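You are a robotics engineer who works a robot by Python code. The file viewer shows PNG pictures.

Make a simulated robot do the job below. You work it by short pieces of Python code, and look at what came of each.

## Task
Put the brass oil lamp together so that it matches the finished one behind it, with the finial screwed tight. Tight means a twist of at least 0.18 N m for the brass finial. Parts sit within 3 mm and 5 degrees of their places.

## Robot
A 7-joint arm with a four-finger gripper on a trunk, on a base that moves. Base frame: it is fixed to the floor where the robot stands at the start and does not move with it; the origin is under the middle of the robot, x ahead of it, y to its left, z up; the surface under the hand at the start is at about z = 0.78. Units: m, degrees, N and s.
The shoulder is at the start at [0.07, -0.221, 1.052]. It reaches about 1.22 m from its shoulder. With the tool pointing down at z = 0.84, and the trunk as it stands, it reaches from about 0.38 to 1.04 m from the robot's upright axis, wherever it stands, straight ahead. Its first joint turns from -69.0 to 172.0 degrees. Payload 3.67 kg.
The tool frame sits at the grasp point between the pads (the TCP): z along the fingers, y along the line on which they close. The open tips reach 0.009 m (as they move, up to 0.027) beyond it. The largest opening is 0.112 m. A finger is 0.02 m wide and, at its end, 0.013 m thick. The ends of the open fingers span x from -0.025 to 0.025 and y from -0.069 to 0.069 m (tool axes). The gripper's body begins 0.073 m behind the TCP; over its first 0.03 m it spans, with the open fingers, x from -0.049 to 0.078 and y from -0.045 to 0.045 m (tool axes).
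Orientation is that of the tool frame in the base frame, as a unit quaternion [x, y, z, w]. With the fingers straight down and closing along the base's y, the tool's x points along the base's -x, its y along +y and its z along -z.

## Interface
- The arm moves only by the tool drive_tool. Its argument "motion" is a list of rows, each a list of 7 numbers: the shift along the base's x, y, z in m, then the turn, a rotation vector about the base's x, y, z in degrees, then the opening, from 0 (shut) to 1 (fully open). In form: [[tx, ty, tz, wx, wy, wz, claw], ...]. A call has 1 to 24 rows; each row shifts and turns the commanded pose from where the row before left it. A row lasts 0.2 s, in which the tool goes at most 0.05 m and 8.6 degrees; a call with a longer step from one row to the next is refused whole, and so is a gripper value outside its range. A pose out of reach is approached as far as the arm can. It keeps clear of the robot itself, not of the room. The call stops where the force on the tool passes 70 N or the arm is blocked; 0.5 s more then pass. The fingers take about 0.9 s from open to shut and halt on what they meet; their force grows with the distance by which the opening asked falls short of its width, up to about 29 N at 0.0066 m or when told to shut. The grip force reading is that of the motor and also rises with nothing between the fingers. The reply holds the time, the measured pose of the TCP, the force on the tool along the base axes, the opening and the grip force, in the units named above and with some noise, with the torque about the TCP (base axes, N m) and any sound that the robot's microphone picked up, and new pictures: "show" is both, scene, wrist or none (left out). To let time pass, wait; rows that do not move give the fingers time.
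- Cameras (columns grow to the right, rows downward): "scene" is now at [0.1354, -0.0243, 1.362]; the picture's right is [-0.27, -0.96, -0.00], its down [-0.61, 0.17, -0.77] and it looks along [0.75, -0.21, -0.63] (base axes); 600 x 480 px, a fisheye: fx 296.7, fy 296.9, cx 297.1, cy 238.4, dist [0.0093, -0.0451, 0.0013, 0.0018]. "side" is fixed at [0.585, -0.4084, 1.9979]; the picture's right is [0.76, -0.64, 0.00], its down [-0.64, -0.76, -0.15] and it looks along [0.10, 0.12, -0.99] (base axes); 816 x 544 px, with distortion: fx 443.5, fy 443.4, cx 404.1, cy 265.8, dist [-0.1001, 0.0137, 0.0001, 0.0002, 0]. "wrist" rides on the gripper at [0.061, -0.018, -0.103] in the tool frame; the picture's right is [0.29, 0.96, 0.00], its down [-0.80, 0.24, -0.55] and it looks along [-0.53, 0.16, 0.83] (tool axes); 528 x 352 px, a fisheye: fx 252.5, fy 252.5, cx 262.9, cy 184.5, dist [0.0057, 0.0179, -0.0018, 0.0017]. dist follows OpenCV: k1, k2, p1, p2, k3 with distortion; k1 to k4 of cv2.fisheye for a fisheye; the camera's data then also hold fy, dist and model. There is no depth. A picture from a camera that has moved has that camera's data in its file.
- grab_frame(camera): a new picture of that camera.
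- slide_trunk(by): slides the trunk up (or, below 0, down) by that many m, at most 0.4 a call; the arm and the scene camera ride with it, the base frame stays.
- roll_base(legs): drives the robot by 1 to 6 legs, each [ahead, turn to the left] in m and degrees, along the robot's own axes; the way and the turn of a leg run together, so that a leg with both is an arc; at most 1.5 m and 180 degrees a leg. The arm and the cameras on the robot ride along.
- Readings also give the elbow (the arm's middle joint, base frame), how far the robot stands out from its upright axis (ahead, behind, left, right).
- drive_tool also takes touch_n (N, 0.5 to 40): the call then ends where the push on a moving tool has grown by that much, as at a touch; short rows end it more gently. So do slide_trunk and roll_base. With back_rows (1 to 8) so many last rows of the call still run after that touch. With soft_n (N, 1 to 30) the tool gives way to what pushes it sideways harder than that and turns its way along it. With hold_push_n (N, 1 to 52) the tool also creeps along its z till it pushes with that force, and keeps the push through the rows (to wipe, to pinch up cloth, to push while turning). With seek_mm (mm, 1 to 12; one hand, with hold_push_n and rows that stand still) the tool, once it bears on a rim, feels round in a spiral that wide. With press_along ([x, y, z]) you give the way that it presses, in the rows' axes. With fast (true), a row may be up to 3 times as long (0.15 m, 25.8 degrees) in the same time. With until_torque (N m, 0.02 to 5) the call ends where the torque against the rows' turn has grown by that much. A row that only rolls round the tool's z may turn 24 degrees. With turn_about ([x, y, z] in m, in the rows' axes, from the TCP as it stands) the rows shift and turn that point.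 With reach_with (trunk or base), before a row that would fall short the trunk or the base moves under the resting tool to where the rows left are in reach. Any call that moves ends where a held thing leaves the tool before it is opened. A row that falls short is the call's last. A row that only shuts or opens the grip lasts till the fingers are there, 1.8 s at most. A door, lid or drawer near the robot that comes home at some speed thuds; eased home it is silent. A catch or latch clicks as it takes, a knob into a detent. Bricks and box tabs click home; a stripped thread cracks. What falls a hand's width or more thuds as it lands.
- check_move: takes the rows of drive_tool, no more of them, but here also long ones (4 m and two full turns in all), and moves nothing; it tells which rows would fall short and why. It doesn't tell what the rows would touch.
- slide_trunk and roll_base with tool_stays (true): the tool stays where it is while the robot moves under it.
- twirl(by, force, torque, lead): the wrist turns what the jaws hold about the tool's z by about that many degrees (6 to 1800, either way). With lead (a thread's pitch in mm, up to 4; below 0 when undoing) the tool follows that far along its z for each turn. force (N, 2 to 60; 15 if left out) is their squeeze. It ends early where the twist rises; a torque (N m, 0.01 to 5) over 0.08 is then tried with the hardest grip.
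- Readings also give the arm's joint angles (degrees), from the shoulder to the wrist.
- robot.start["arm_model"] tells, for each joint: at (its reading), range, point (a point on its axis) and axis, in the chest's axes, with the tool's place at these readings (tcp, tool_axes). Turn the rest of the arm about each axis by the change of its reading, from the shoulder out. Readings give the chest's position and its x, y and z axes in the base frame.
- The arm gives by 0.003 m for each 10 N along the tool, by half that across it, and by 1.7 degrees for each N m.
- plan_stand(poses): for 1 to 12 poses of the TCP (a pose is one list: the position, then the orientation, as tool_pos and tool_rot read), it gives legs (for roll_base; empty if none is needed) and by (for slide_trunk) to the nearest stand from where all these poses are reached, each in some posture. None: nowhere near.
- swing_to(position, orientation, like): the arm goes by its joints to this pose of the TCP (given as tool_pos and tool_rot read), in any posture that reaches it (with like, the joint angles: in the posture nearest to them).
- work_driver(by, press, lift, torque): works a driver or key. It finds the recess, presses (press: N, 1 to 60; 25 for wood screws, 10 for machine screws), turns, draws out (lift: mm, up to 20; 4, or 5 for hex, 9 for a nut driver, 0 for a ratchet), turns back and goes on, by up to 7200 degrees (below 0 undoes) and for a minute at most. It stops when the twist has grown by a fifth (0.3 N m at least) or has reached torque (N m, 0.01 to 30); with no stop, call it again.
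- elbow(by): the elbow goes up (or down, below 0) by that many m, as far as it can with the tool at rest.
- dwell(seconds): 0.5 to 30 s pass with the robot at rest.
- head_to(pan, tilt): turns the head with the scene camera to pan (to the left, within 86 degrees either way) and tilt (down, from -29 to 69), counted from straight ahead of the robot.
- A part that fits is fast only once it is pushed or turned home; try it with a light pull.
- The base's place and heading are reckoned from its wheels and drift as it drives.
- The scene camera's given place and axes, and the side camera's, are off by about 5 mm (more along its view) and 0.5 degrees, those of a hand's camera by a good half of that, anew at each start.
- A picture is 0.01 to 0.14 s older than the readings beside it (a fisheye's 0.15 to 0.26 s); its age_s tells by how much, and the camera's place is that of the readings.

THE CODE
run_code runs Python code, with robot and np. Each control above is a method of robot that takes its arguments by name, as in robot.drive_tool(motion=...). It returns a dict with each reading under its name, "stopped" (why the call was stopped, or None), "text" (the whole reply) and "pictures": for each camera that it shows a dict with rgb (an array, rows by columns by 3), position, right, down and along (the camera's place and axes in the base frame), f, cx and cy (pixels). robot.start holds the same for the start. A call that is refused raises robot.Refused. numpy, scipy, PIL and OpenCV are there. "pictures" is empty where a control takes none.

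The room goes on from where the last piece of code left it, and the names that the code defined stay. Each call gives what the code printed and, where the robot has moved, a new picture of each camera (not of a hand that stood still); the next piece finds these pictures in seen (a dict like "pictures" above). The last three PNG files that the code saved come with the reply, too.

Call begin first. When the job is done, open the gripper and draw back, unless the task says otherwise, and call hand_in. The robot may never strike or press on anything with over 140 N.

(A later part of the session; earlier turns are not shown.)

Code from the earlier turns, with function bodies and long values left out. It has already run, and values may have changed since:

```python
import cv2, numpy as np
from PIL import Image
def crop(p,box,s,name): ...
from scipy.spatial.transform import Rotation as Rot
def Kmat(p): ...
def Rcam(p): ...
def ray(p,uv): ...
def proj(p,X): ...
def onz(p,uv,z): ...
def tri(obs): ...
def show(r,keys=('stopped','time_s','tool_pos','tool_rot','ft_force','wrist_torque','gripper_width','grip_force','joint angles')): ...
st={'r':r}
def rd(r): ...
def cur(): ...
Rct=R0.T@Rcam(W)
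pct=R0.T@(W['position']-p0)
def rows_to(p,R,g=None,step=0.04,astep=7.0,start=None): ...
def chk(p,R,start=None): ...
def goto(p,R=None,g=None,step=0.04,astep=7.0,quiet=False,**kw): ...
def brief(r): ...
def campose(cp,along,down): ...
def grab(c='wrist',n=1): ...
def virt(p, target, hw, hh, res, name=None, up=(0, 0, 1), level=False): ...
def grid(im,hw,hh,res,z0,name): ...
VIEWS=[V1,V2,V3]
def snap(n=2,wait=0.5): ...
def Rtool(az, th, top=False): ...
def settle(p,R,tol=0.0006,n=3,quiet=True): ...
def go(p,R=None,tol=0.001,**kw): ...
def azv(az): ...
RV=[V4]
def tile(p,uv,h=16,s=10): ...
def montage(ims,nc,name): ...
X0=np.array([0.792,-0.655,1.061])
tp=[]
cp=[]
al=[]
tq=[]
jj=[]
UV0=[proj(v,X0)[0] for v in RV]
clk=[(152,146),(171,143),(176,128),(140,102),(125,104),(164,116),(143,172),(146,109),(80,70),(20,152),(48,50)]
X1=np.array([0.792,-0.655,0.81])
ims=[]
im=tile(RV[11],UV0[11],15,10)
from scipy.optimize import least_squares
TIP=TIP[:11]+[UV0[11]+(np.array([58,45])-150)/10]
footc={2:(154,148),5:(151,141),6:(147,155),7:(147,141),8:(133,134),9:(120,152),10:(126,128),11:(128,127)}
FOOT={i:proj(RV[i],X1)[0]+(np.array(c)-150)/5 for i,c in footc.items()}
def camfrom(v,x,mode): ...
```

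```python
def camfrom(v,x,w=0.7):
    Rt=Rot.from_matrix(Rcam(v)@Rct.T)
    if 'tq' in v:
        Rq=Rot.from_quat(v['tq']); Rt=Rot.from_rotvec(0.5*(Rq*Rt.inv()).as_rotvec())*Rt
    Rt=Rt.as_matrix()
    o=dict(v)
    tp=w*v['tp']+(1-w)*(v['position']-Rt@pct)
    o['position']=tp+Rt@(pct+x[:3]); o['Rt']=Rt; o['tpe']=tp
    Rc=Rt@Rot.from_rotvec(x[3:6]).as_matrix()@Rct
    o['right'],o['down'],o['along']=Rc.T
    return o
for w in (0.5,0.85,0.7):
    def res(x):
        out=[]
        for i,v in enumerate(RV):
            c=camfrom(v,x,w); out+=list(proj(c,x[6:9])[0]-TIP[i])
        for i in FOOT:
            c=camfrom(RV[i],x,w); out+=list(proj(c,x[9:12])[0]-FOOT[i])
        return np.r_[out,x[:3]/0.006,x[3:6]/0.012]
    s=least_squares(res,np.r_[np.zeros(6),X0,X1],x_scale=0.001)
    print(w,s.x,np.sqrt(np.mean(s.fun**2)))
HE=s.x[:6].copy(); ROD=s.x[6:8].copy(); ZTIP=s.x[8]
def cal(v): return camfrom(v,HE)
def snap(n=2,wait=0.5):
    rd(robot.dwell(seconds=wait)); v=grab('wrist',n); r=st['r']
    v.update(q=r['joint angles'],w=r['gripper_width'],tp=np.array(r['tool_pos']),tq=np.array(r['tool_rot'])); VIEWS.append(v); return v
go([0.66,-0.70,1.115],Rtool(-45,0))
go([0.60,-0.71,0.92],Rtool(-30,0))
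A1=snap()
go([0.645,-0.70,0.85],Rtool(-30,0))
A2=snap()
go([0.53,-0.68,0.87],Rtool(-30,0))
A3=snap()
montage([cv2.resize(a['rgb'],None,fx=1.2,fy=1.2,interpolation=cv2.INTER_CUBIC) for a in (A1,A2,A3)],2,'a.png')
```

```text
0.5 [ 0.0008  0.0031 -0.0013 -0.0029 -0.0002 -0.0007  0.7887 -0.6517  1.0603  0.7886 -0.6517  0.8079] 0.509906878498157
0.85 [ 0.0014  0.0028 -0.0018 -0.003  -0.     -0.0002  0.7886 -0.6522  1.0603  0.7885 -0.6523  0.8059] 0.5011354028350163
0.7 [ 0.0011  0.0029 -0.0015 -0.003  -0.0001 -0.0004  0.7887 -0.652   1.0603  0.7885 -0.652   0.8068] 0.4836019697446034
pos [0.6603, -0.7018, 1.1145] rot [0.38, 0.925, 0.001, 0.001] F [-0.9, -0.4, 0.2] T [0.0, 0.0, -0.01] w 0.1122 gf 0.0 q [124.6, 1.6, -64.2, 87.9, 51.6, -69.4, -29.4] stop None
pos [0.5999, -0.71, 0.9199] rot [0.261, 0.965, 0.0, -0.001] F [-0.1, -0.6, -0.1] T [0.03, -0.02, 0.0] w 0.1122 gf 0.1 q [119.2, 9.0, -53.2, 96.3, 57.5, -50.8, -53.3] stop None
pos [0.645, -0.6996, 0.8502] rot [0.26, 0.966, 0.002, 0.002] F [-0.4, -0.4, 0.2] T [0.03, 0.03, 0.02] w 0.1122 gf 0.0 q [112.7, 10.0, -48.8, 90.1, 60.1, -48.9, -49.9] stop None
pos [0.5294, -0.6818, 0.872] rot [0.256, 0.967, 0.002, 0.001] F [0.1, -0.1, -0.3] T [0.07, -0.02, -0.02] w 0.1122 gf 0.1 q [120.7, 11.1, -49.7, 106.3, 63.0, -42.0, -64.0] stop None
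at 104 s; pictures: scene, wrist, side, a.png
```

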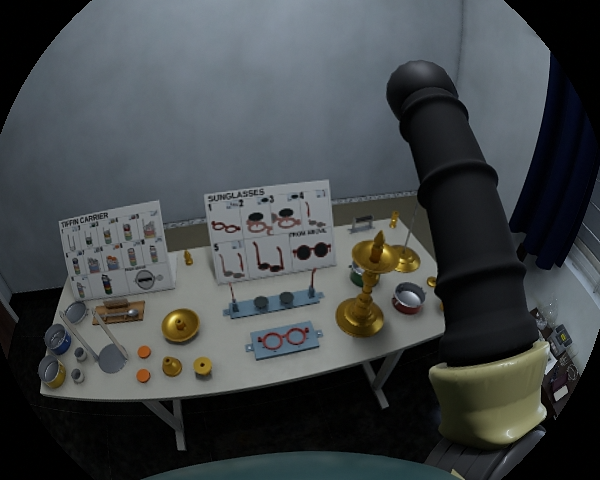

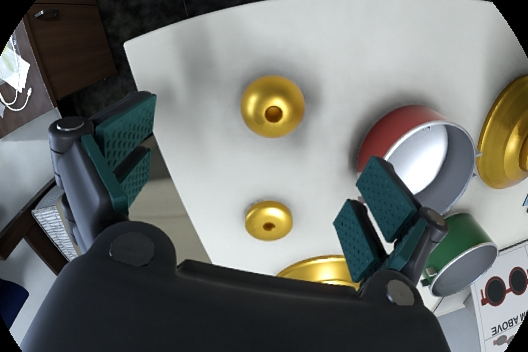

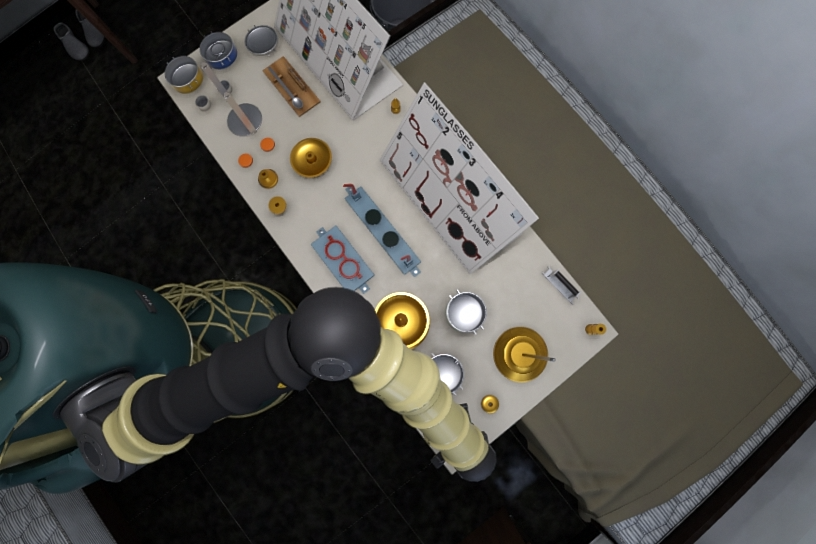

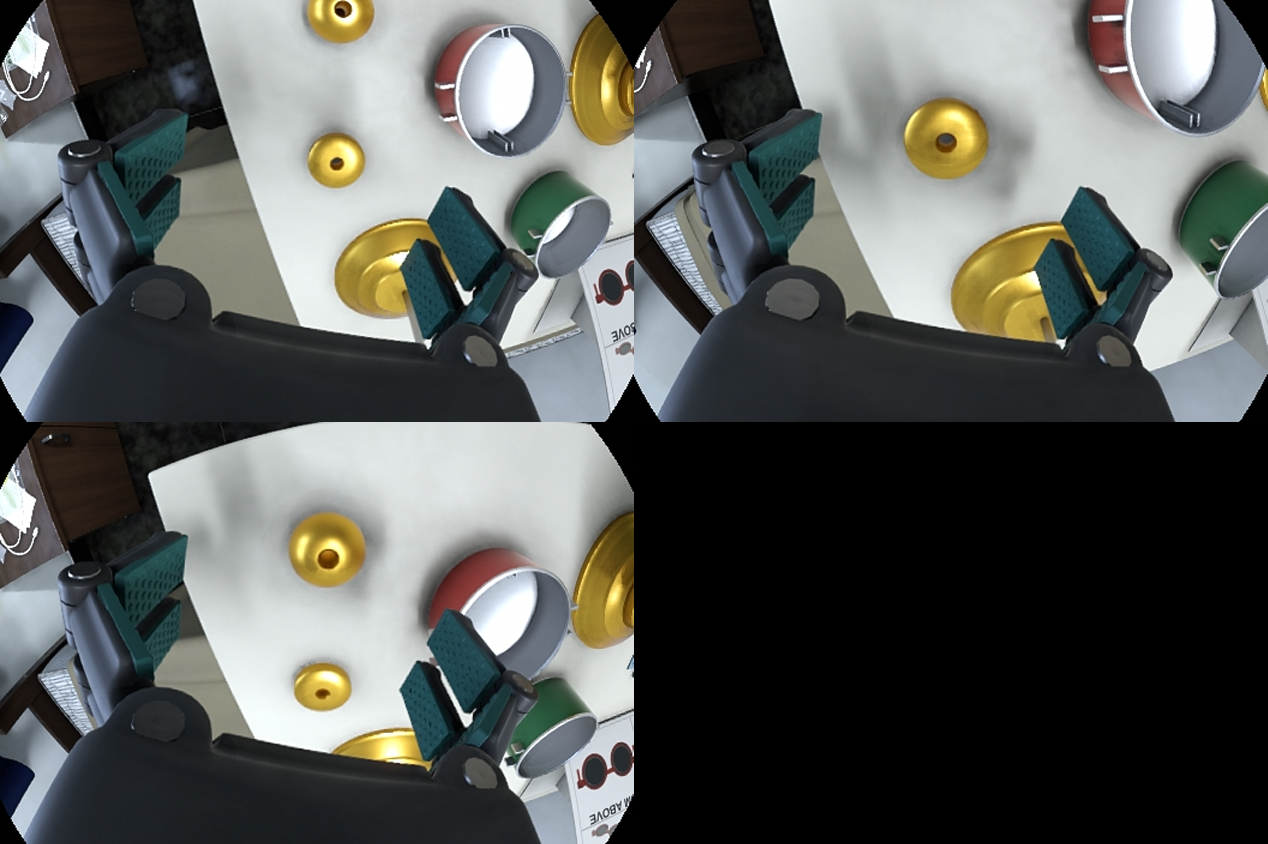

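```python
def ortho(v,c,z,h=0.03,res=0.00015,mark=True):
    p=cal(v) if 'tp' in v else v
    xs=np.arange(-h,h,res)
    # image right = -y, image up = +x
    X=np.zeros((len(xs),len(xs),3));X[...,0]=c[0]-xs[:,None];X[...,1]=c[1]-xs[None,:];X[...,2]=z
    uv=proj(p,X.reshape(-1,3)).reshape(len(xs),len(xs),2).astype(np.float32)
    im=cv2.remap(p['rgb'],uv[...,0],uv[...,1],cv2.INTER_CUBIC)
    if mark:
        m=int(round(h/res)); cv2.drawMarker(im,(m,m),(255,0,0),0,10)
        for rr in np.atleast_1d(mark) if mark is not True else []: cv2.circle(im,(m*16,m*16),int(rr/res*16),(0,0,255),1,cv2.LINE_AA,4)
    return im
Xd,e=tri([(cal(A1),(280.5,136)),(cal(A2),(259.8,118.5)),(cal(A3),(268.5,226.5)),(cal(RV[8]),(169.5,76))]);print(Xd,e)
Xb,e=tri([(cal(A1),(285.5,8)),(cal(A3),(273.5,114))]);print(Xb,e)
montage([ortho(v,Xd,Xd[2],mark=(0.005,0.0235)) for v in (A1,A2,A3)]+[ortho(v,Xb,Xb[2],mark=(0.005,0.0235)) for v in (A1,RV[9],A3)],3,'a.png')
```

```text
[ 0.6391 -0.6967  0.7906] [array([0.3, 0.9]), array([-0.4,  1.4]), array([-0.2, -1.2]), array([-0.4, -0.3])]
[ 0.5205 -0.6684  0.8146] [array([0.6, 0.1]), array([-0.6, -0.1])]
at 104 s; pictures: a.png
```

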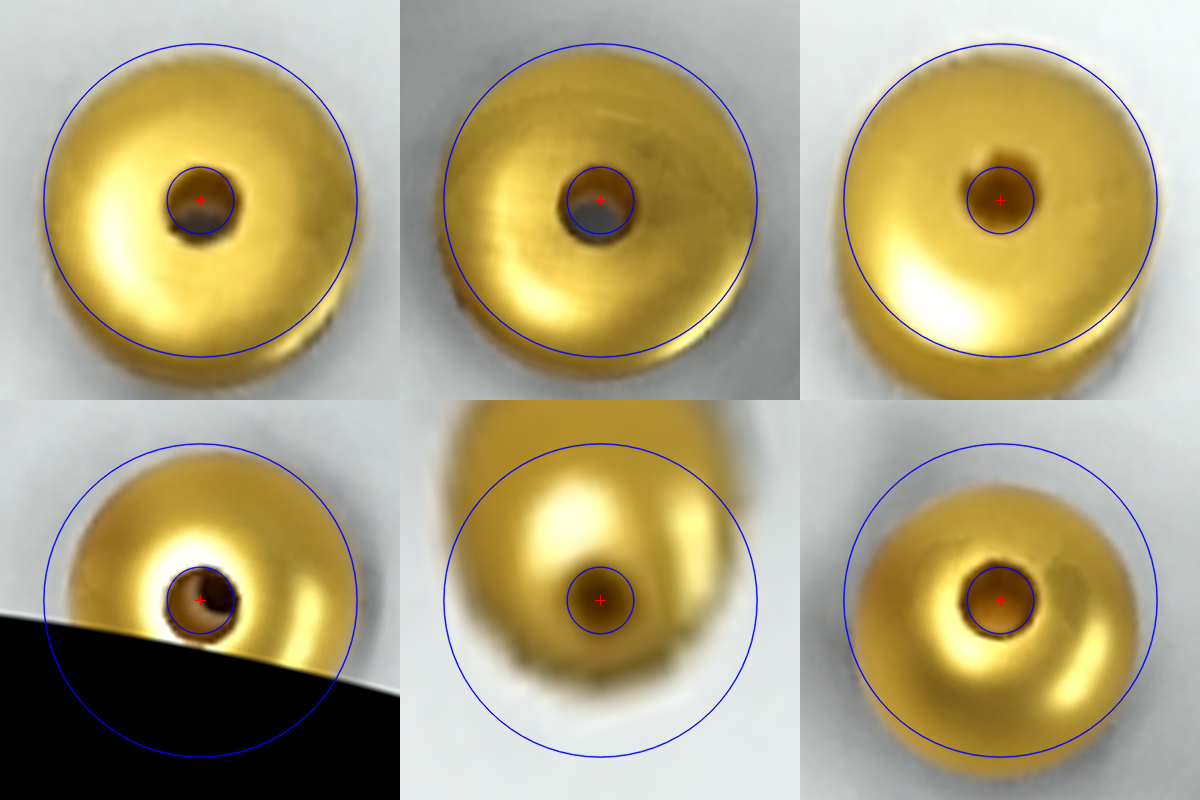

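```python
DISC=Xd.copy();BALL=Xb.copy()
go([0.55,-0.68,1.19],Rtool(-20,0))
def chkpath(wps):
    s=cur();rows=[]
    for p,R in wps:
        rows+=rows_to(p,R,step=0.12,astep=25,start=s); s=(np.array(p,float),R)
    return len(rows),robot.check_move(motion=rows)['text']
print(chkpath([([0.68,-0.4,1.19],Rtool(0,0)),([0.68,0.1,1.19],Rtool(20,0)),([0.62,0.15,0.95],Rtool(20,0))]))
print(chkpath([([0.75,-0.4,1.19],Rtool(0,30)),([0.72,0.1,1.19],Rtool(20,45)),([0.57,0.19,0.80],Rtool(20,45))]))
print(chkpath([([0.75,-0.4,1.19],Rtool(0,30)),([0.72,0.1,1.19],Rtool(50,45)),([0.57,0.19,0.80],Rtool(50,45))]))
print(chkpath([([0.75,-0.4,1.19],Rtool(0,0)),([0.95,0.1,1.19],Rtool(20,0)),([0.995,0.12,0.81],Rtool(20,0))]))
```

```text
pos [0.5492, -0.6805, 1.1892] rot [0.176, 0.984, 0.0, 0.0] F [-1.4, -0.2, -0.2] T [0.05, 0.01, 0.01] w 0.1122 gf 0.1 q [137.3, -1.4, -66.1, 100.6, 43.1, -67.0, -58.2] stop None
(11, 'every row is in reach')
(12, 'every row is in reach')
(12, 'every row is in reach')
(12, 'every row is in reach')
at 110 s; pictures: scene, wrist, side
```

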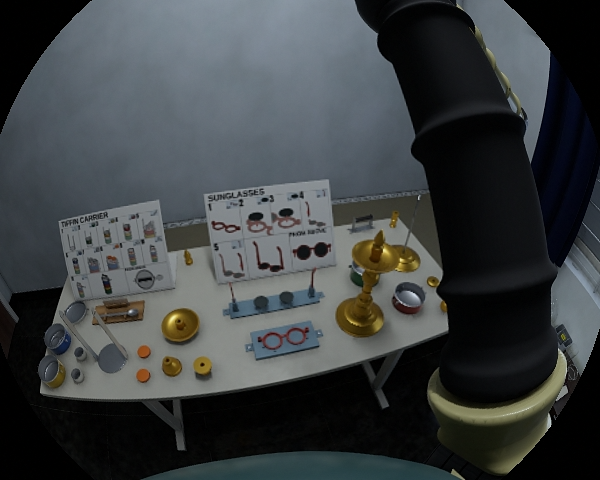

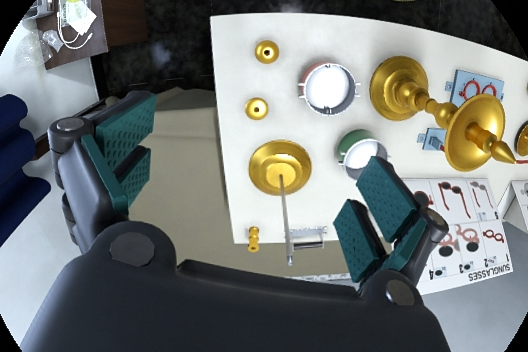

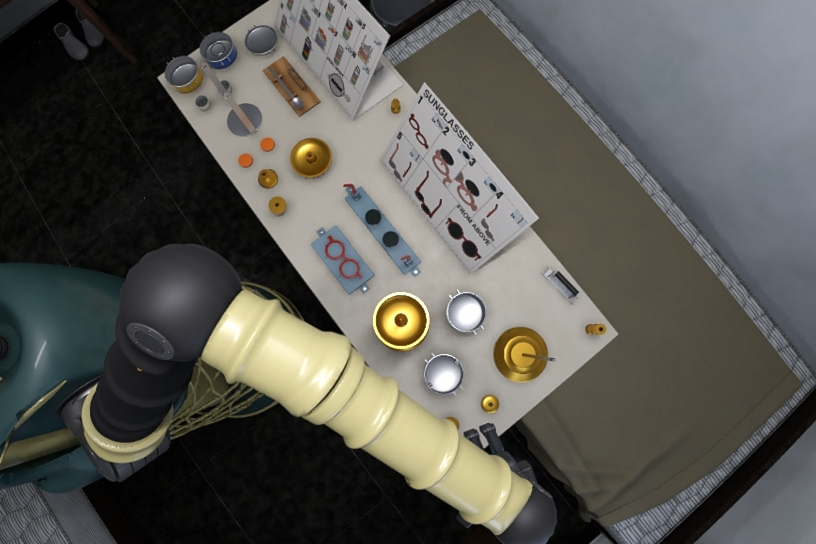

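```python
goto([0.70,-0.4,1.2],Rtool(0,0))
goto([0.70,0.1,1.19],Rtool(10,0))
go([0.70,0.16,0.95],Rtool(10,0)); B1=snap()
go([0.59,0.19,0.92],Rtool(10,0)); B2=snap()
go([0.55,0.11,0.90],Rtool(10,0)); B3=snap()
montage([cv2.resize(a['rgb'],None,fx=1.2,fy=1.2,interpolation=cv2.INTER_CUBIC) for a in (B1,B2,B3)],2,'a.png')
```

```text
pos [0.7002, -0.3988, 1.202] rot [0.002, 1.0, 0.0, 0.0] F [0.2, 0.5, 0.8] T [0.0, 0.01, 0.0] w 0.1122 gf 0.1 q [149.3, -12.9, -33.7, 101.5, 30.2, -61.2, -40.7] stop None
pos [0.7, 0.0986, 1.191] rot [-0.09, 0.996, -0.004, 0.0] F [-0.3, 0.5, 0.3] T [0.05, -0.03, -0.02] w 0.1122 gf 0.0 q [152.9, -10.6, 26.2, 93.6, -4.0, -57.8, 19.7] stop None
pos [0.6995, 0.1596, 0.9491] rot [-0.086, 0.996, -0.001, 0.003] F [0.1, 0.9, 0.4] T [0.01, 0.01, 0.03] w 0.1122 gf 0.0 q [133.3, -15.7, 29.0, 93.9, -17.9, -39.6, 35.0] stop None
pos [0.5897, 0.1894, 0.9209] rot [-0.086, 0.996, 0.001, -0.001] F [-0.4, -0.4, -0.3] T [0.01, 0.01, -0.01] w 0.1122 gf 0.0 q [134.8, -16.4, 36.4, 105.4, -28.9, -32.6, 52.1] stop None
pos [0.5505, 0.1093, 0.9002] rot [-0.085, 0.996, -0.001, 0.0] F [-0.2, -0.1, 0.5] T [0.03, -0.02, 0.0] w 0.1122 gf 0.1 q [137.4, -14.0, 32.3, 116.5, -31.6, -23.8, 52.6] stop None
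at 132 s; pictures: scene, wrist, side, a.png
```

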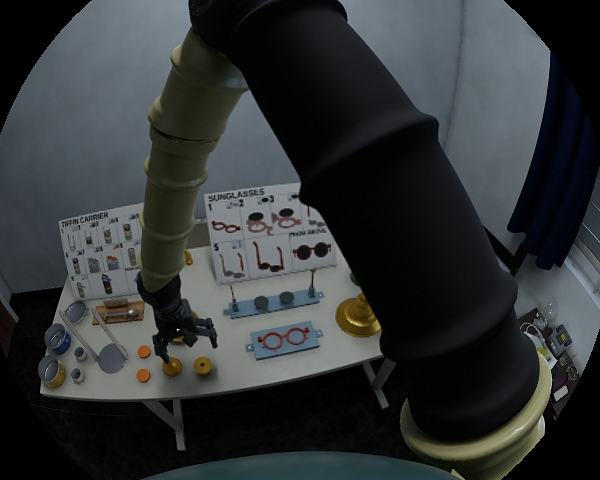

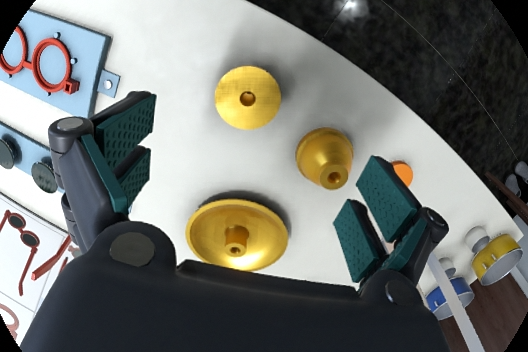

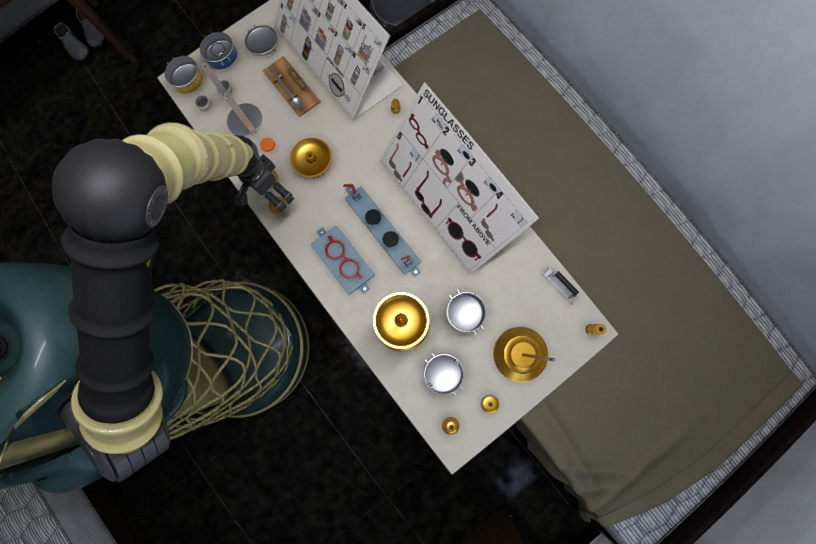

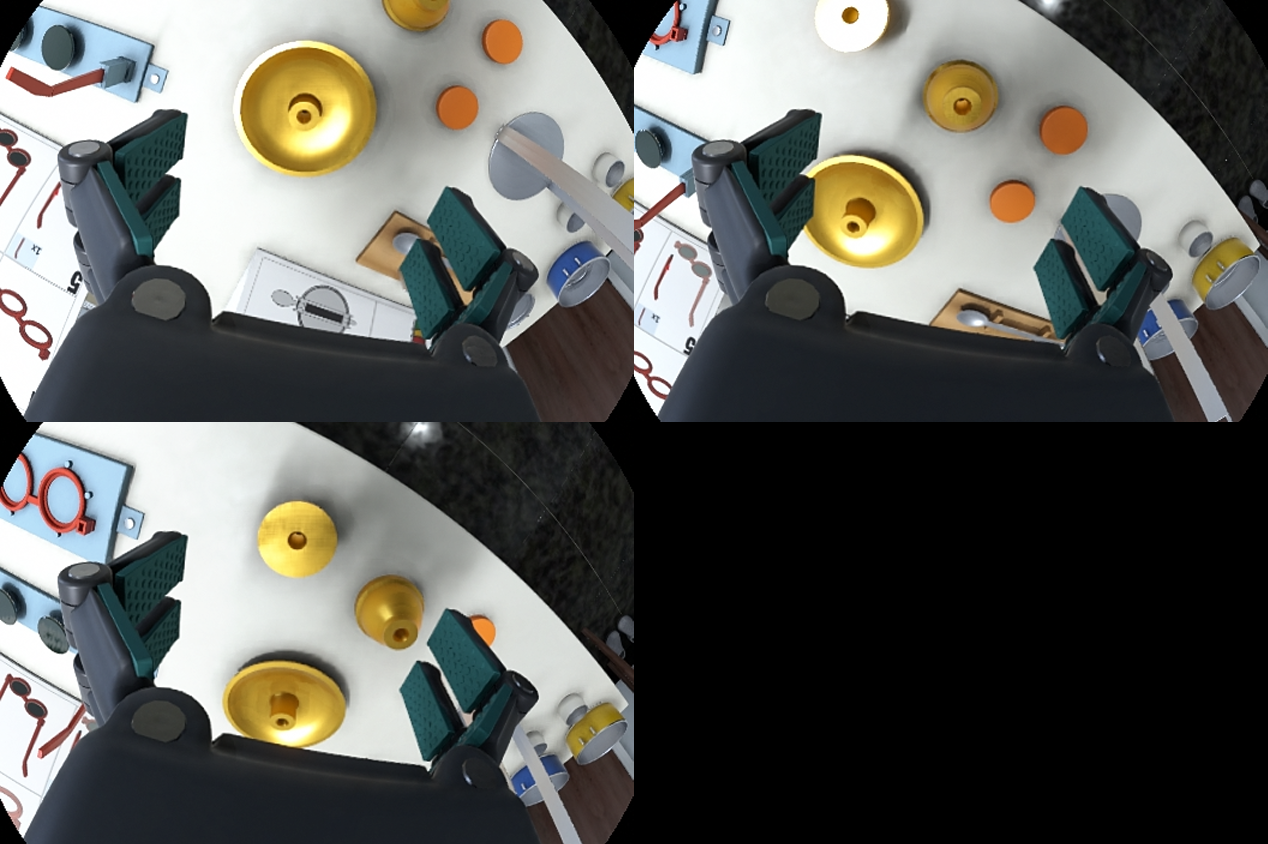

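```python
BELL,e=tri([(cal(B2),(273.5,88)),(cal(B3),(333.5,177.5))]);print(BELL,e)
FUN,e=tri([(cal(B2),(180.5,12.5)),(cal(B3),(247.3,98.5))]);print(FUN,e)
DISH,e=tri([(cal(B1),(253,97)),(cal(B2),(182.5,188)),(cal(B3),(235,249.5))]);print(DISH,e)
montage([ortho(v,X,X[2],mark=(0.006,0.0125)) for v,X in ((B2,BELL),(B3,BELL),(B2,FUN),(B3,FUN),(B1,DISH),(B2,DISH))],3,'a.png')
def grip(g,n=1,**kw):
    st['g']=g; r=rd(robot.drive_tool(motion=[[0,0,0,0,0,0,g]]*n,**kw)); return r
FV=[]
for g in (0.75,0.5,0.42,0.25):
    grip(g,2); FV.append(snap()); print(g,FV[-1]['w'])
montage([cv2.resize(a['rgb'][60:300,100:420],None,fx=2,fy=2,interpolation=cv2.INTER_CUBIC) for a in FV],2,'b.png')
grip(0.8,2);
```

```text
[0.5657 0.1908 0.8235] [array([-0.8,  0.6]), array([ 0.8, -0.5])]
[0.5397 0.0954 0.8151] [array([-0.5,  0.4]), array([ 0.5, -0.4])]
[0.6994 0.1533 0.8133] [array([0. , 0.4]), array([-0.7, -0.3]), array([ 0.7, -0.1])]
0.75 0.0843
0.5 0.0561
0.42 0.0469
0.25 0.0282
at 138 s; pictures: scene, wrist, side, a.png, b.png
```

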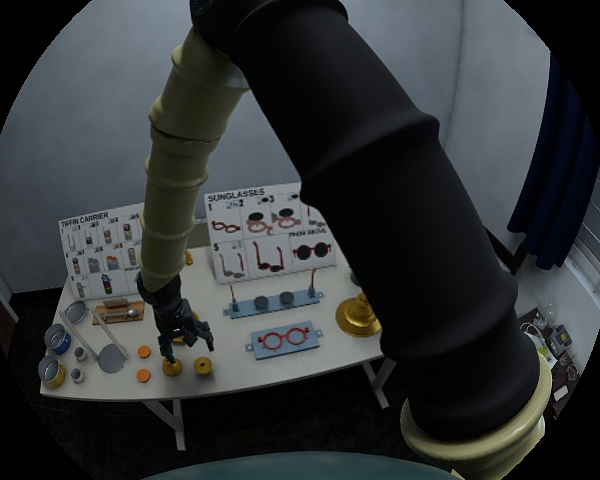

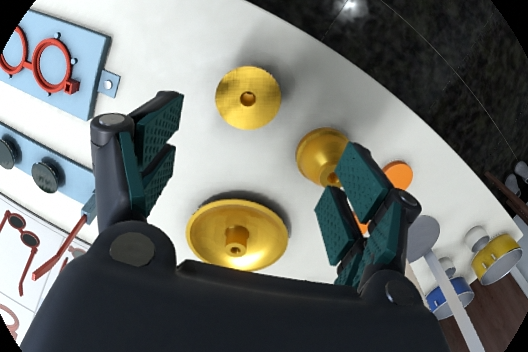

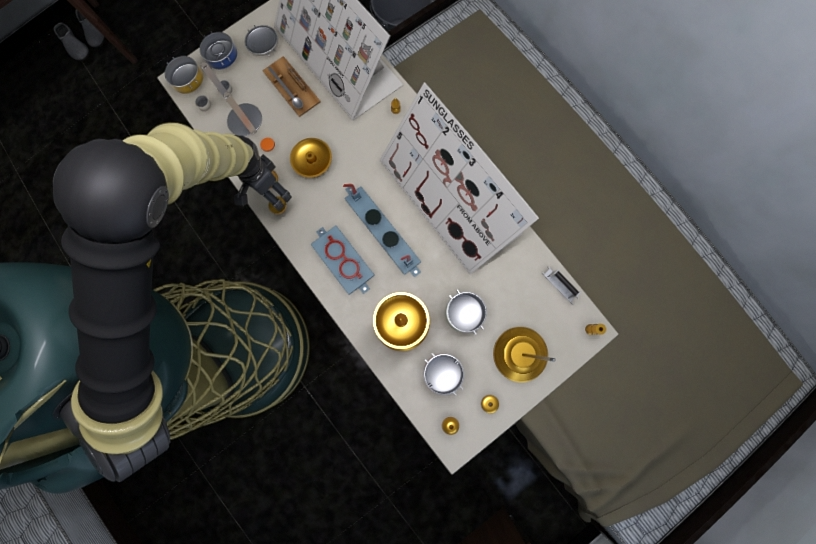

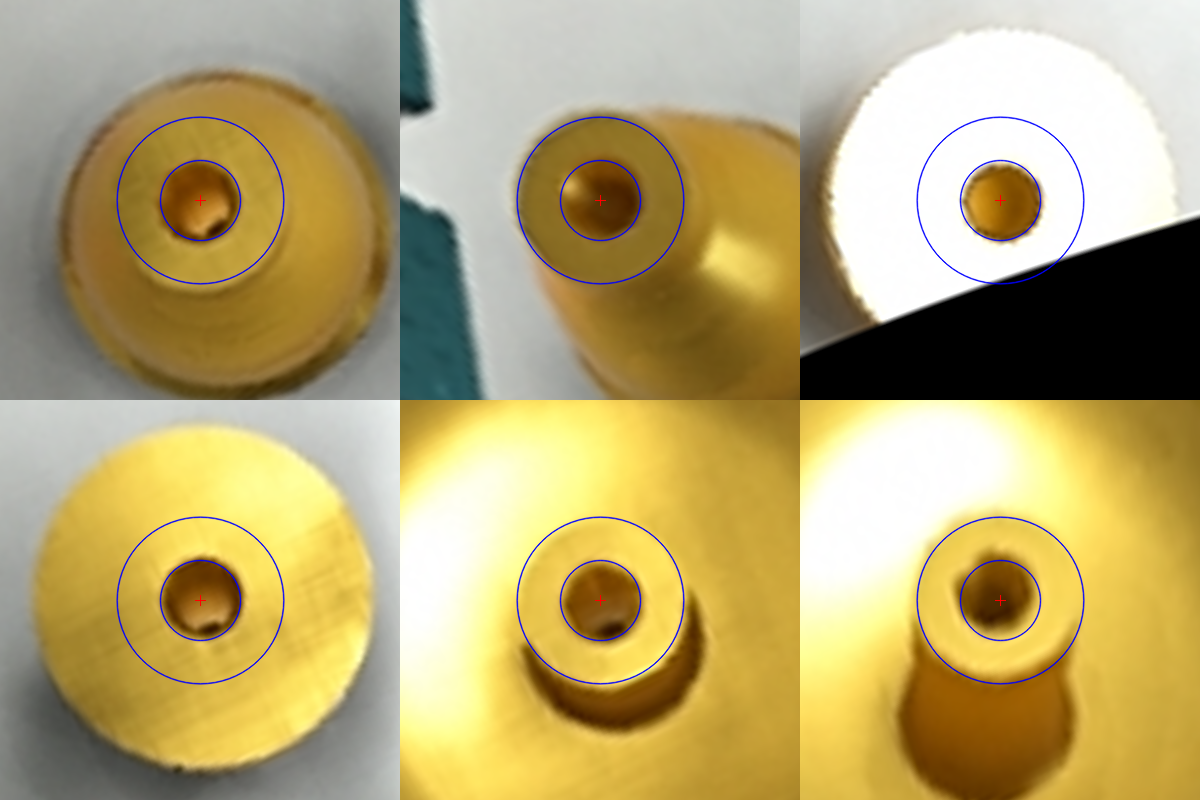

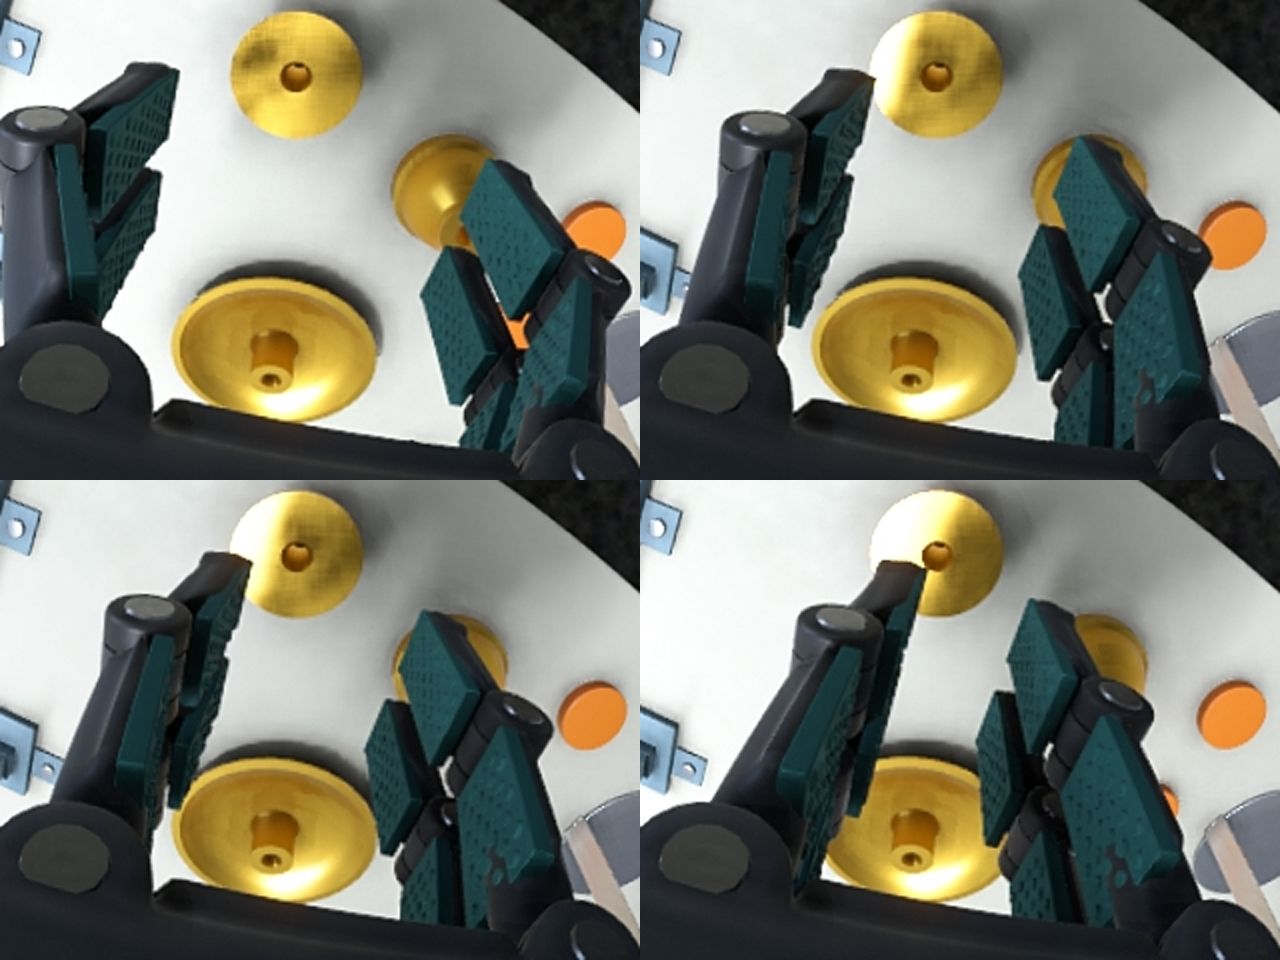

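```python
def toolcam(v):
    o=dict(v); o['position']=pct+HE[:3]; Rc=Rot.from_rotvec(HE[3:6]).as_matrix()@Rct
    o['right'],o['down'],o['along']=Rc.T; return o
TC=toolcam(FV[0])
data={0.1122:[(373.5,156),(356,186),(415,205),(388,242),(347,199),(333,222)],
0.0843:[(345,140),(330.5,172.5),(378,187.5),(355,218.5),(321.5,184),(310.5,206.5)],
0.0561:[(318,129),(307,158.5),(344,172.5),(328,205),(298,173.5),(289.5,196.5)],
0.0469:[(310.5,126),(300.5,156),(333.5,166.5),(319,202),(290,171),(282,194)],
0.0282:[(293,120),(283.5,150),(311.5,159),(299,195),(277,166),(269,190)]}
xs=[0.025,0.005,0.025,0.005,-0.005,-0.025]
for w,pts in data.items():
    d=ray(TC,np.array(pts)-0.25); t=(np.array(xs)-TC['position'][0])/d[:,0]
    X=TC['position']+d*t[:,None]
    t2=(w/2-TC['position'][1])/d[:,1]; X2=TC['position']+d*t2[:,None]
    print(w,'\n',np.c_[X,X2])
```

```text
0.1122 
 [[ 0.025   0.0563  0.0044  0.0251  0.0561  0.0041]
 [ 0.005   0.0558  0.0047  0.0048  0.0561  0.0051]
 [ 0.025   0.0602 -0.0361  0.027   0.0561 -0.04  ]
 [ 0.005   0.0583 -0.038   0.0067  0.0561 -0.0401]
 [-0.005   0.0553  0.0054 -0.0057  0.0561  0.0066]
 [-0.025   0.0565  0.0076 -0.0246  0.0561  0.007 ]]
0.0843 
 [[ 0.025   0.0419  0.0145  0.0248  0.0422  0.015 ]
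 [ 0.005   0.0414  0.0122  0.0043  0.0421  0.0137]
 [ 0.025   0.0427 -0.0307  0.0253  0.0422 -0.0314]
 [ 0.005   0.0444 -0.0261  0.0071  0.0422 -0.0292]
 [-0.005   0.0407  0.0147 -0.0067  0.0422  0.0179]
 [-0.025   0.0427  0.0186 -0.0242  0.0422  0.0174]]
0.0561 
 [[ 0.025   0.0265  0.018   0.0236  0.0281  0.0226]
 [ 0.005   0.0285  0.0217  0.0056  0.0281  0.0203]
 [ 0.025   0.0281 -0.0265  0.025   0.0281 -0.0266]
 [ 0.005   0.0319 -0.0206  0.0095  0.0281 -0.0275]
 [-0.005   0.0264  0.0198 -0.0076  0.0281  0.0247]
 [-0.025   0.0288  0.0241 -0.0236  0.0281  0.022 ]]
0.0469 
 [[ 0.025   0.0223  0.0191  0.0239  0.0234  0.0228]
 [ 0.005   0.0246  0.0226  0.0066  0.0234  0.019 ]
 [ 0.025   0.0242 -0.024   0.0256  0.0234 -0.0254]
 [ 0.005   0.0275 -0.02    0.0103  0.0234 -0.0282]
 [-0.005   0.0214  0.0202 -0.0086  0.0234  0.0272]
 [-0.025   0.0237  0.0249 -0.0245  0.0234  0.0241]]
0.0282 
 [[ 0.025   0.0125  0.02    0.0229  0.0141  0.0274]
 [ 0.005   0.0143  0.0242  0.0054  0.0141  0.0234]
 [ 0.025   0.0149 -0.023   0.026   0.0141 -0.0254]
 [ 0.005   0.0182 -0.0183  0.0118  0.0141 -0.029 ]
 [-0.005   0.0135  0.0221 -0.0063  0.0141  0.0247]
 [-0.025   0.015   0.0258 -0.0225  0.0141  0.022 ]]
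at 138 s; pictures: none, as the robot has not moved
```

```python
print(tri([(cal(B1),(419,34.5)),(cal(B2),(359.5,109))]),tri([(cal(B1),(382,89.5)),(cal(B2),(317,169))]))
print(tri([(cal(B1),(128.5,65.5)),(cal(B2),(69.5,25.5)),(cal(B3),(108.5,84.5))]))
def tipz(w): return np.interp(w,[0,0.02,0.028,0.047,0.056,0.084,0.112],[0.0265,0.0265,0.026,0.0243,0.023,0.0172,0.008])
TH=48
def tcp_for(xy,zc,R,w,back=0.0005):
    # lower pad corner (at opening w) at height zc, a little beyond the axis xy
    c=R.apply([0.025,0,tipz(w)]); f=R.apply([0,0,1.]); f[2]=0; f/=np.linalg.norm(f)
    return np.r_[xy[:2],zc]+back*f-c
ZT=0.777
Rg=Rtool(-12,TH); pg=tcp_for(BELL,ZT+0.002,Rg,0.057); print(pg)
print(chkpath([(pg+[0,0,0.14],Rg),(pg,Rg),(pg+[0,0,0.2],Rg),([0.72,0.1,1.21],Rtool(0,TH)),([0.75,-0.4,1.21],Rtool(0,TH)),([0.79,-0.65,1.15],Rtool(15,TH)),([0.79,-0.65,0.84],Rtool(15,TH))]))
```

```text
(array([0.5467, 0.2803, 0.7892]), [array([0.9, 0.8]), array([-1.1, -0.9])]) (array([0.6263, 0.2776, 0.79  ]), [array([1. , 0.9]), array([-1.1, -0.9])])
(array([0.6047, 0.0327, 0.8731]), [array([  23.8, -126.1]), array([-14.7,  49.7]), array([12.2, 87.3])])
[0.566  0.1908 0.8128]
(21, 'every row is in reach')
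at 138 s; pictures: scene, wrist, side
```

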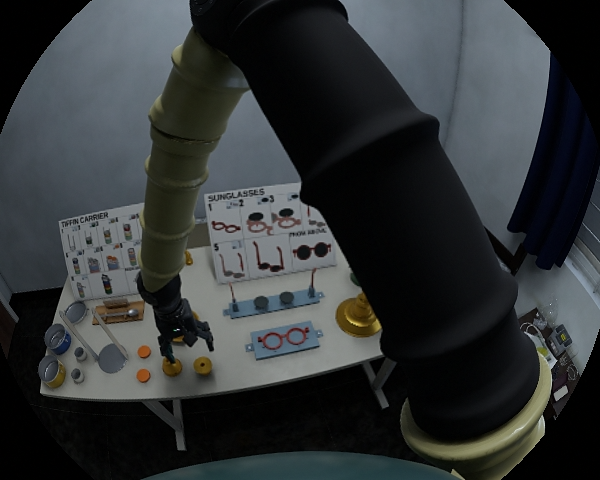

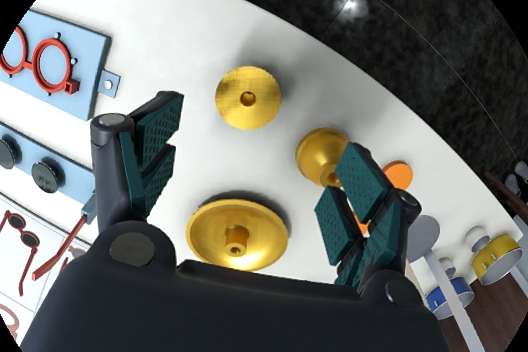

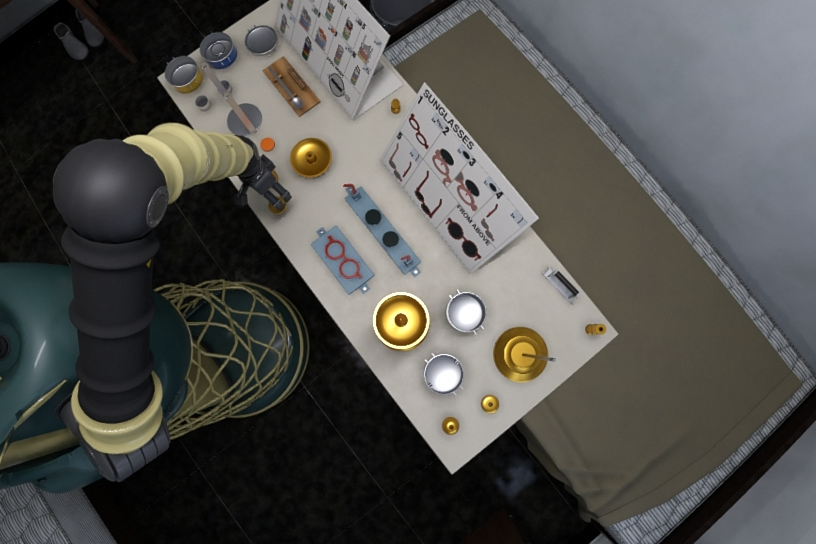

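```python
grip(0.68,1)
goto([0.56,0.15,0.95],cur()[1])
go(pg+[0,0,0.14],Rg)
go(pg+[0,0,0.055],Rg); C1=snap()
def overlay(v,xy,prof,name=None,hw=0.06,hh=0.06,res=0.00015,zc=None):
    # prof: list of (r,z) circles drawn in a level view through the axis
    p=cal(v) if 'tp' in v and 'Rt' not in v else v
    zc=np.mean([z for r_,z in prof]) if zc is None else zc
    T=np.r_[xy[:2],zc]
    im=virt(p,T,hw,hh,res,level=True).copy()
    a=T-p['position'];a[2]=0;D=np.linalg.norm(a);a/=D;rr=np.cross(a,[0,0,1.])
    for r_,z in prof:
        t=np.linspace(0,2*np.pi,90);X=np.c_[xy[0]+r_*np.cos(t),xy[1]+r_*np.sin(t),np.full(90,z)]
        d=X-p['position'];Y=p['position']+d*(D/(d@a))[:,None]-T
        pts=np.c_[(Y@rr+hw)/res,(hh-Y[:,2])/res]
        for q in pts[::2]: cv2.circle(im,tuple(np.round(q).astype(int)),1,(0,0,255),-1)
    if name: Image.fromarray(im).save(name)
    return im
overlay(C1,BELL,[(0.006,BELL[2]),(0.0125,BELL[2]),(0.0285,ZT),(0.0285,ZT+0.009)],'a.png');
```

```text
pos [0.5598, 0.1528, 0.9517] rot [-0.085, 0.996, -0.001, -0.001] F [-0.1, 0.0, -0.6] T [0.02, -0.01, 0.02] w 0.0761 gf 0.0 q [140.0, -13.2, 37.1, 112.4, -28.4, -31.4, 51.8] stop None
pos [0.5664, 0.1911, 0.9527] rot [0.096, 0.908, -0.041, 0.405] F [-0.1, 0.2, 0.2] T [-0.02, 0.02, -0.01] w 0.0761 gf 0.0 q [116.1, -7.7, 59.8, 119.7, -115.9, -85.0, 143.6] stop None
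pos [0.5669, 0.1927, 0.8684] rot [0.095, 0.909, -0.046, 0.403] F [-1.1, 0.4, 0.3] T [0.04, -0.03, 0.02] w 0.0761 gf 0.0 q [109.2, -11.3, 53.7, 116.4, -121.6, -84.6, 147.6] stop None
at 152 s; pictures: scene, wrist, side, a.png
```

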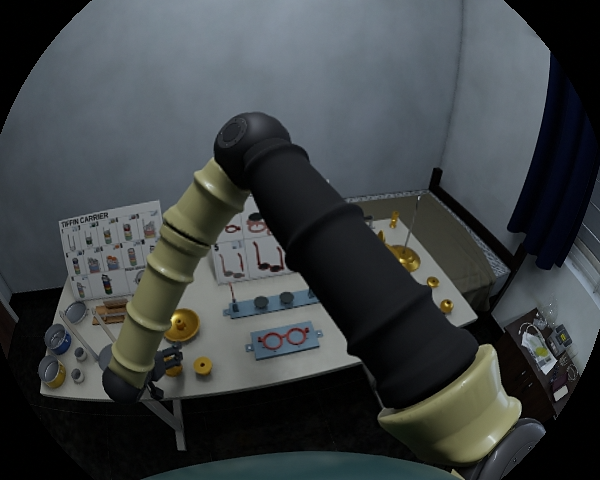

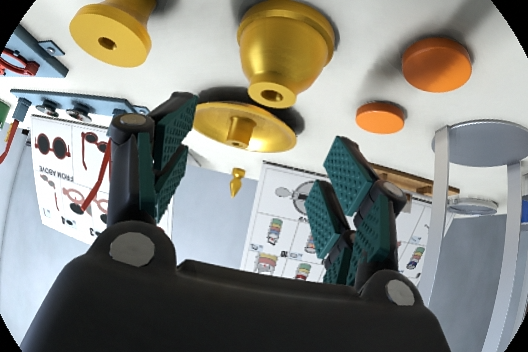

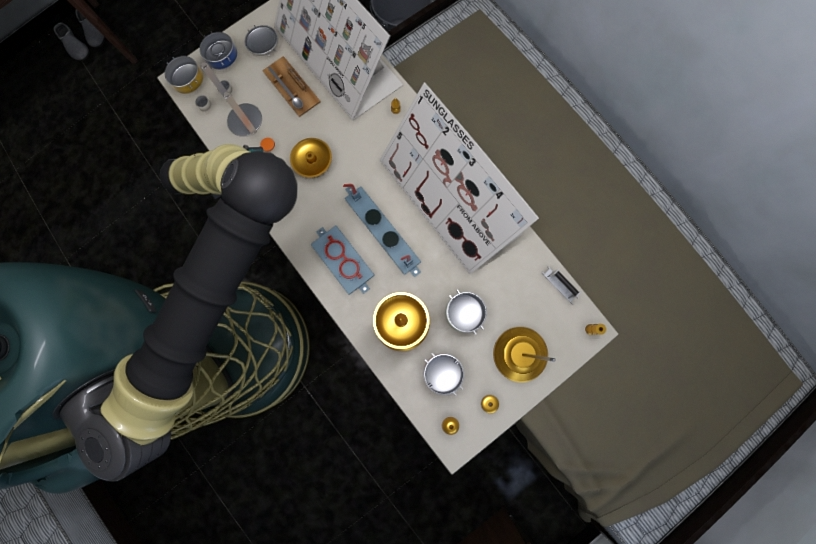

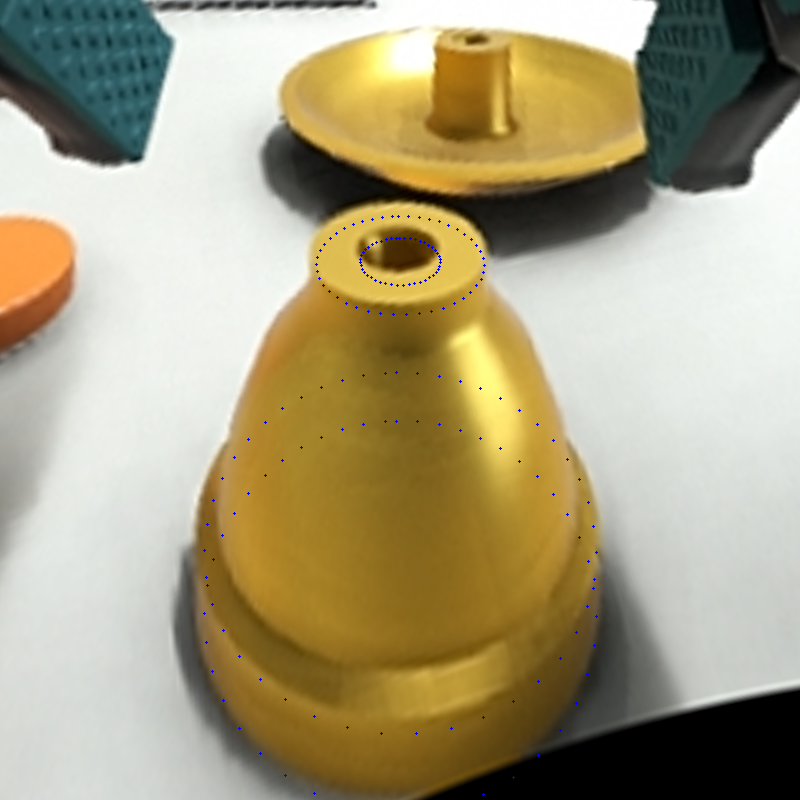

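```python
def mv(d=(0,0,0),w=(0,0,0),n=1,hold=2,**kw):
    rows=[list(map(float,list(np.array(d)/n)+list(np.array(w)/n)+[st['g']]))]*n+[[0,0,0,0,0,0,st['g']]]*hold
    return rd(robot.drive_tool(motion=rows,**kw))
tpl=C1['rgb'][78:112,244:300].astype(np.float32)
def track(v):
    m=cv2.matchTemplate(v['rgb'].astype(np.float32),tpl,cv2.TM_CCOEFF_NORMED);y,x=np.unravel_index(m.argmax(),m.shape)
    dx=0.5*(m[y,x-1]-m[y,x+1])/(m[y,x-1]-2*m[y,x]+m[y,x+1]);dy=0.5*(m[y-1,x]-m[y+1,x])/(m[y-1,x]-2*m[y,x]+m[y+1,x])
    return np.array([x+dx-244+272,y+dy-78+95.5])
for d in [(0,0,0),(0,0,0),(0,-0.001,0),(0,-0.001,0),(0,-0.001,0),(0,-0.001,0),(0,0,0),(0,0.001,0),(0,0.001,0),(0,0.001,0),(0,0,0.002),(0,0,-0.002),(0,0,0)]:
    mv(d); v=snap(1)
    print(d,v['tp'],v['tq'],cal(v)['tpe'],track(v),onz(cal(v),track(v),0.825)[0])
```

```text
(0, 0, 0) [0.567  0.1926 0.8684] [ 0.094  0.909 -0.046  0.403] [0.5673 0.1926 0.8681] [272.0243  95.4793] [0.5664 0.1915 0.825 ]
(0, 0, 0) [0.567  0.1926 0.8684] [ 0.094  0.909 -0.046  0.403] [0.5673 0.1926 0.8681] [271.9993  95.4868] [0.5664 0.1915 0.825 ]
(0, -0.001, 0) [0.5672 0.1896 0.8668] [ 0.094  0.909 -0.046  0.403] [0.5672 0.19   0.8666] [274.3754  96.6039] [0.5643 0.1904 0.825 ]
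(0, -0.001, 0) [0.5652 0.1885 0.8691] [ 0.094  0.909 -0.046  0.403] [0.5661 0.1887 0.8685] [276.4406  97.3633] [0.567  0.1899 0.825 ]
(0, -0.001, 0) [0.5652 0.1885 0.8691] [ 0.094  0.909 -0.046  0.403] [0.5661 0.1887 0.8685] [276.2961  97.4375] [0.5671 0.1898 0.825 ]
(0, -0.001, 0) [0.5679 0.1883 0.8677] [ 0.094  0.909 -0.046  0.403] [0.5678 0.1877 0.8674] [279.9202  97.3948] [0.5659 0.191  0.825 ]
(0, 0, 0) [0.5679 0.1883 0.8677] [ 0.094  0.909 -0.046  0.403] [0.5678 0.1877 0.8673] [279.8168  97.4636] [0.5659 0.1909 0.825 ]
(0, 0.001, 0) [0.5662 0.188  0.867 ] [ 0.094  0.909 -0.046  0.403] [0.5667 0.1881 0.8667] [277.1826  97.5567] [0.5644 0.19   0.825 ]
(0, 0.001, 0) [0.5653 0.1896 0.8691] [ 0.094  0.909 -0.046  0.403] [0.566  0.1896 0.8683] [274.9207  97.7532] [0.5673 0.1901 0.825 ]
(0, 0.001, 0) [0.5652 0.1908 0.868 ] [ 0.094  0.909 -0.046  0.403] [0.5659 0.1908 0.8675] [274.1115  96.2205] [0.5643 0.1908 0.825 ]
(0, 0, 0.002) [0.5658 0.1907 0.8709] [ 0.094  0.909 -0.046  0.403] [0.5663 0.1905 0.8697] [274.4067  94.1212] [0.566  0.1904 0.825 ]
(0, 0, -0.002) [0.5652 0.1906 0.8678] [ 0.094  0.909 -0.046  0.403] [0.5659 0.1904 0.8674] [273.7328  97.3862] [0.5654 0.1903 0.825 ]
(0, 0, 0) [0.5652 0.1906 0.8678] [ 0.094  0.909 -0.046  0.403] [0.5659 0.1904 0.8674] [273.9013  97.2652] [0.5653 0.1904 0.825 ]
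at 167 s; pictures: scene, wrist, side
```

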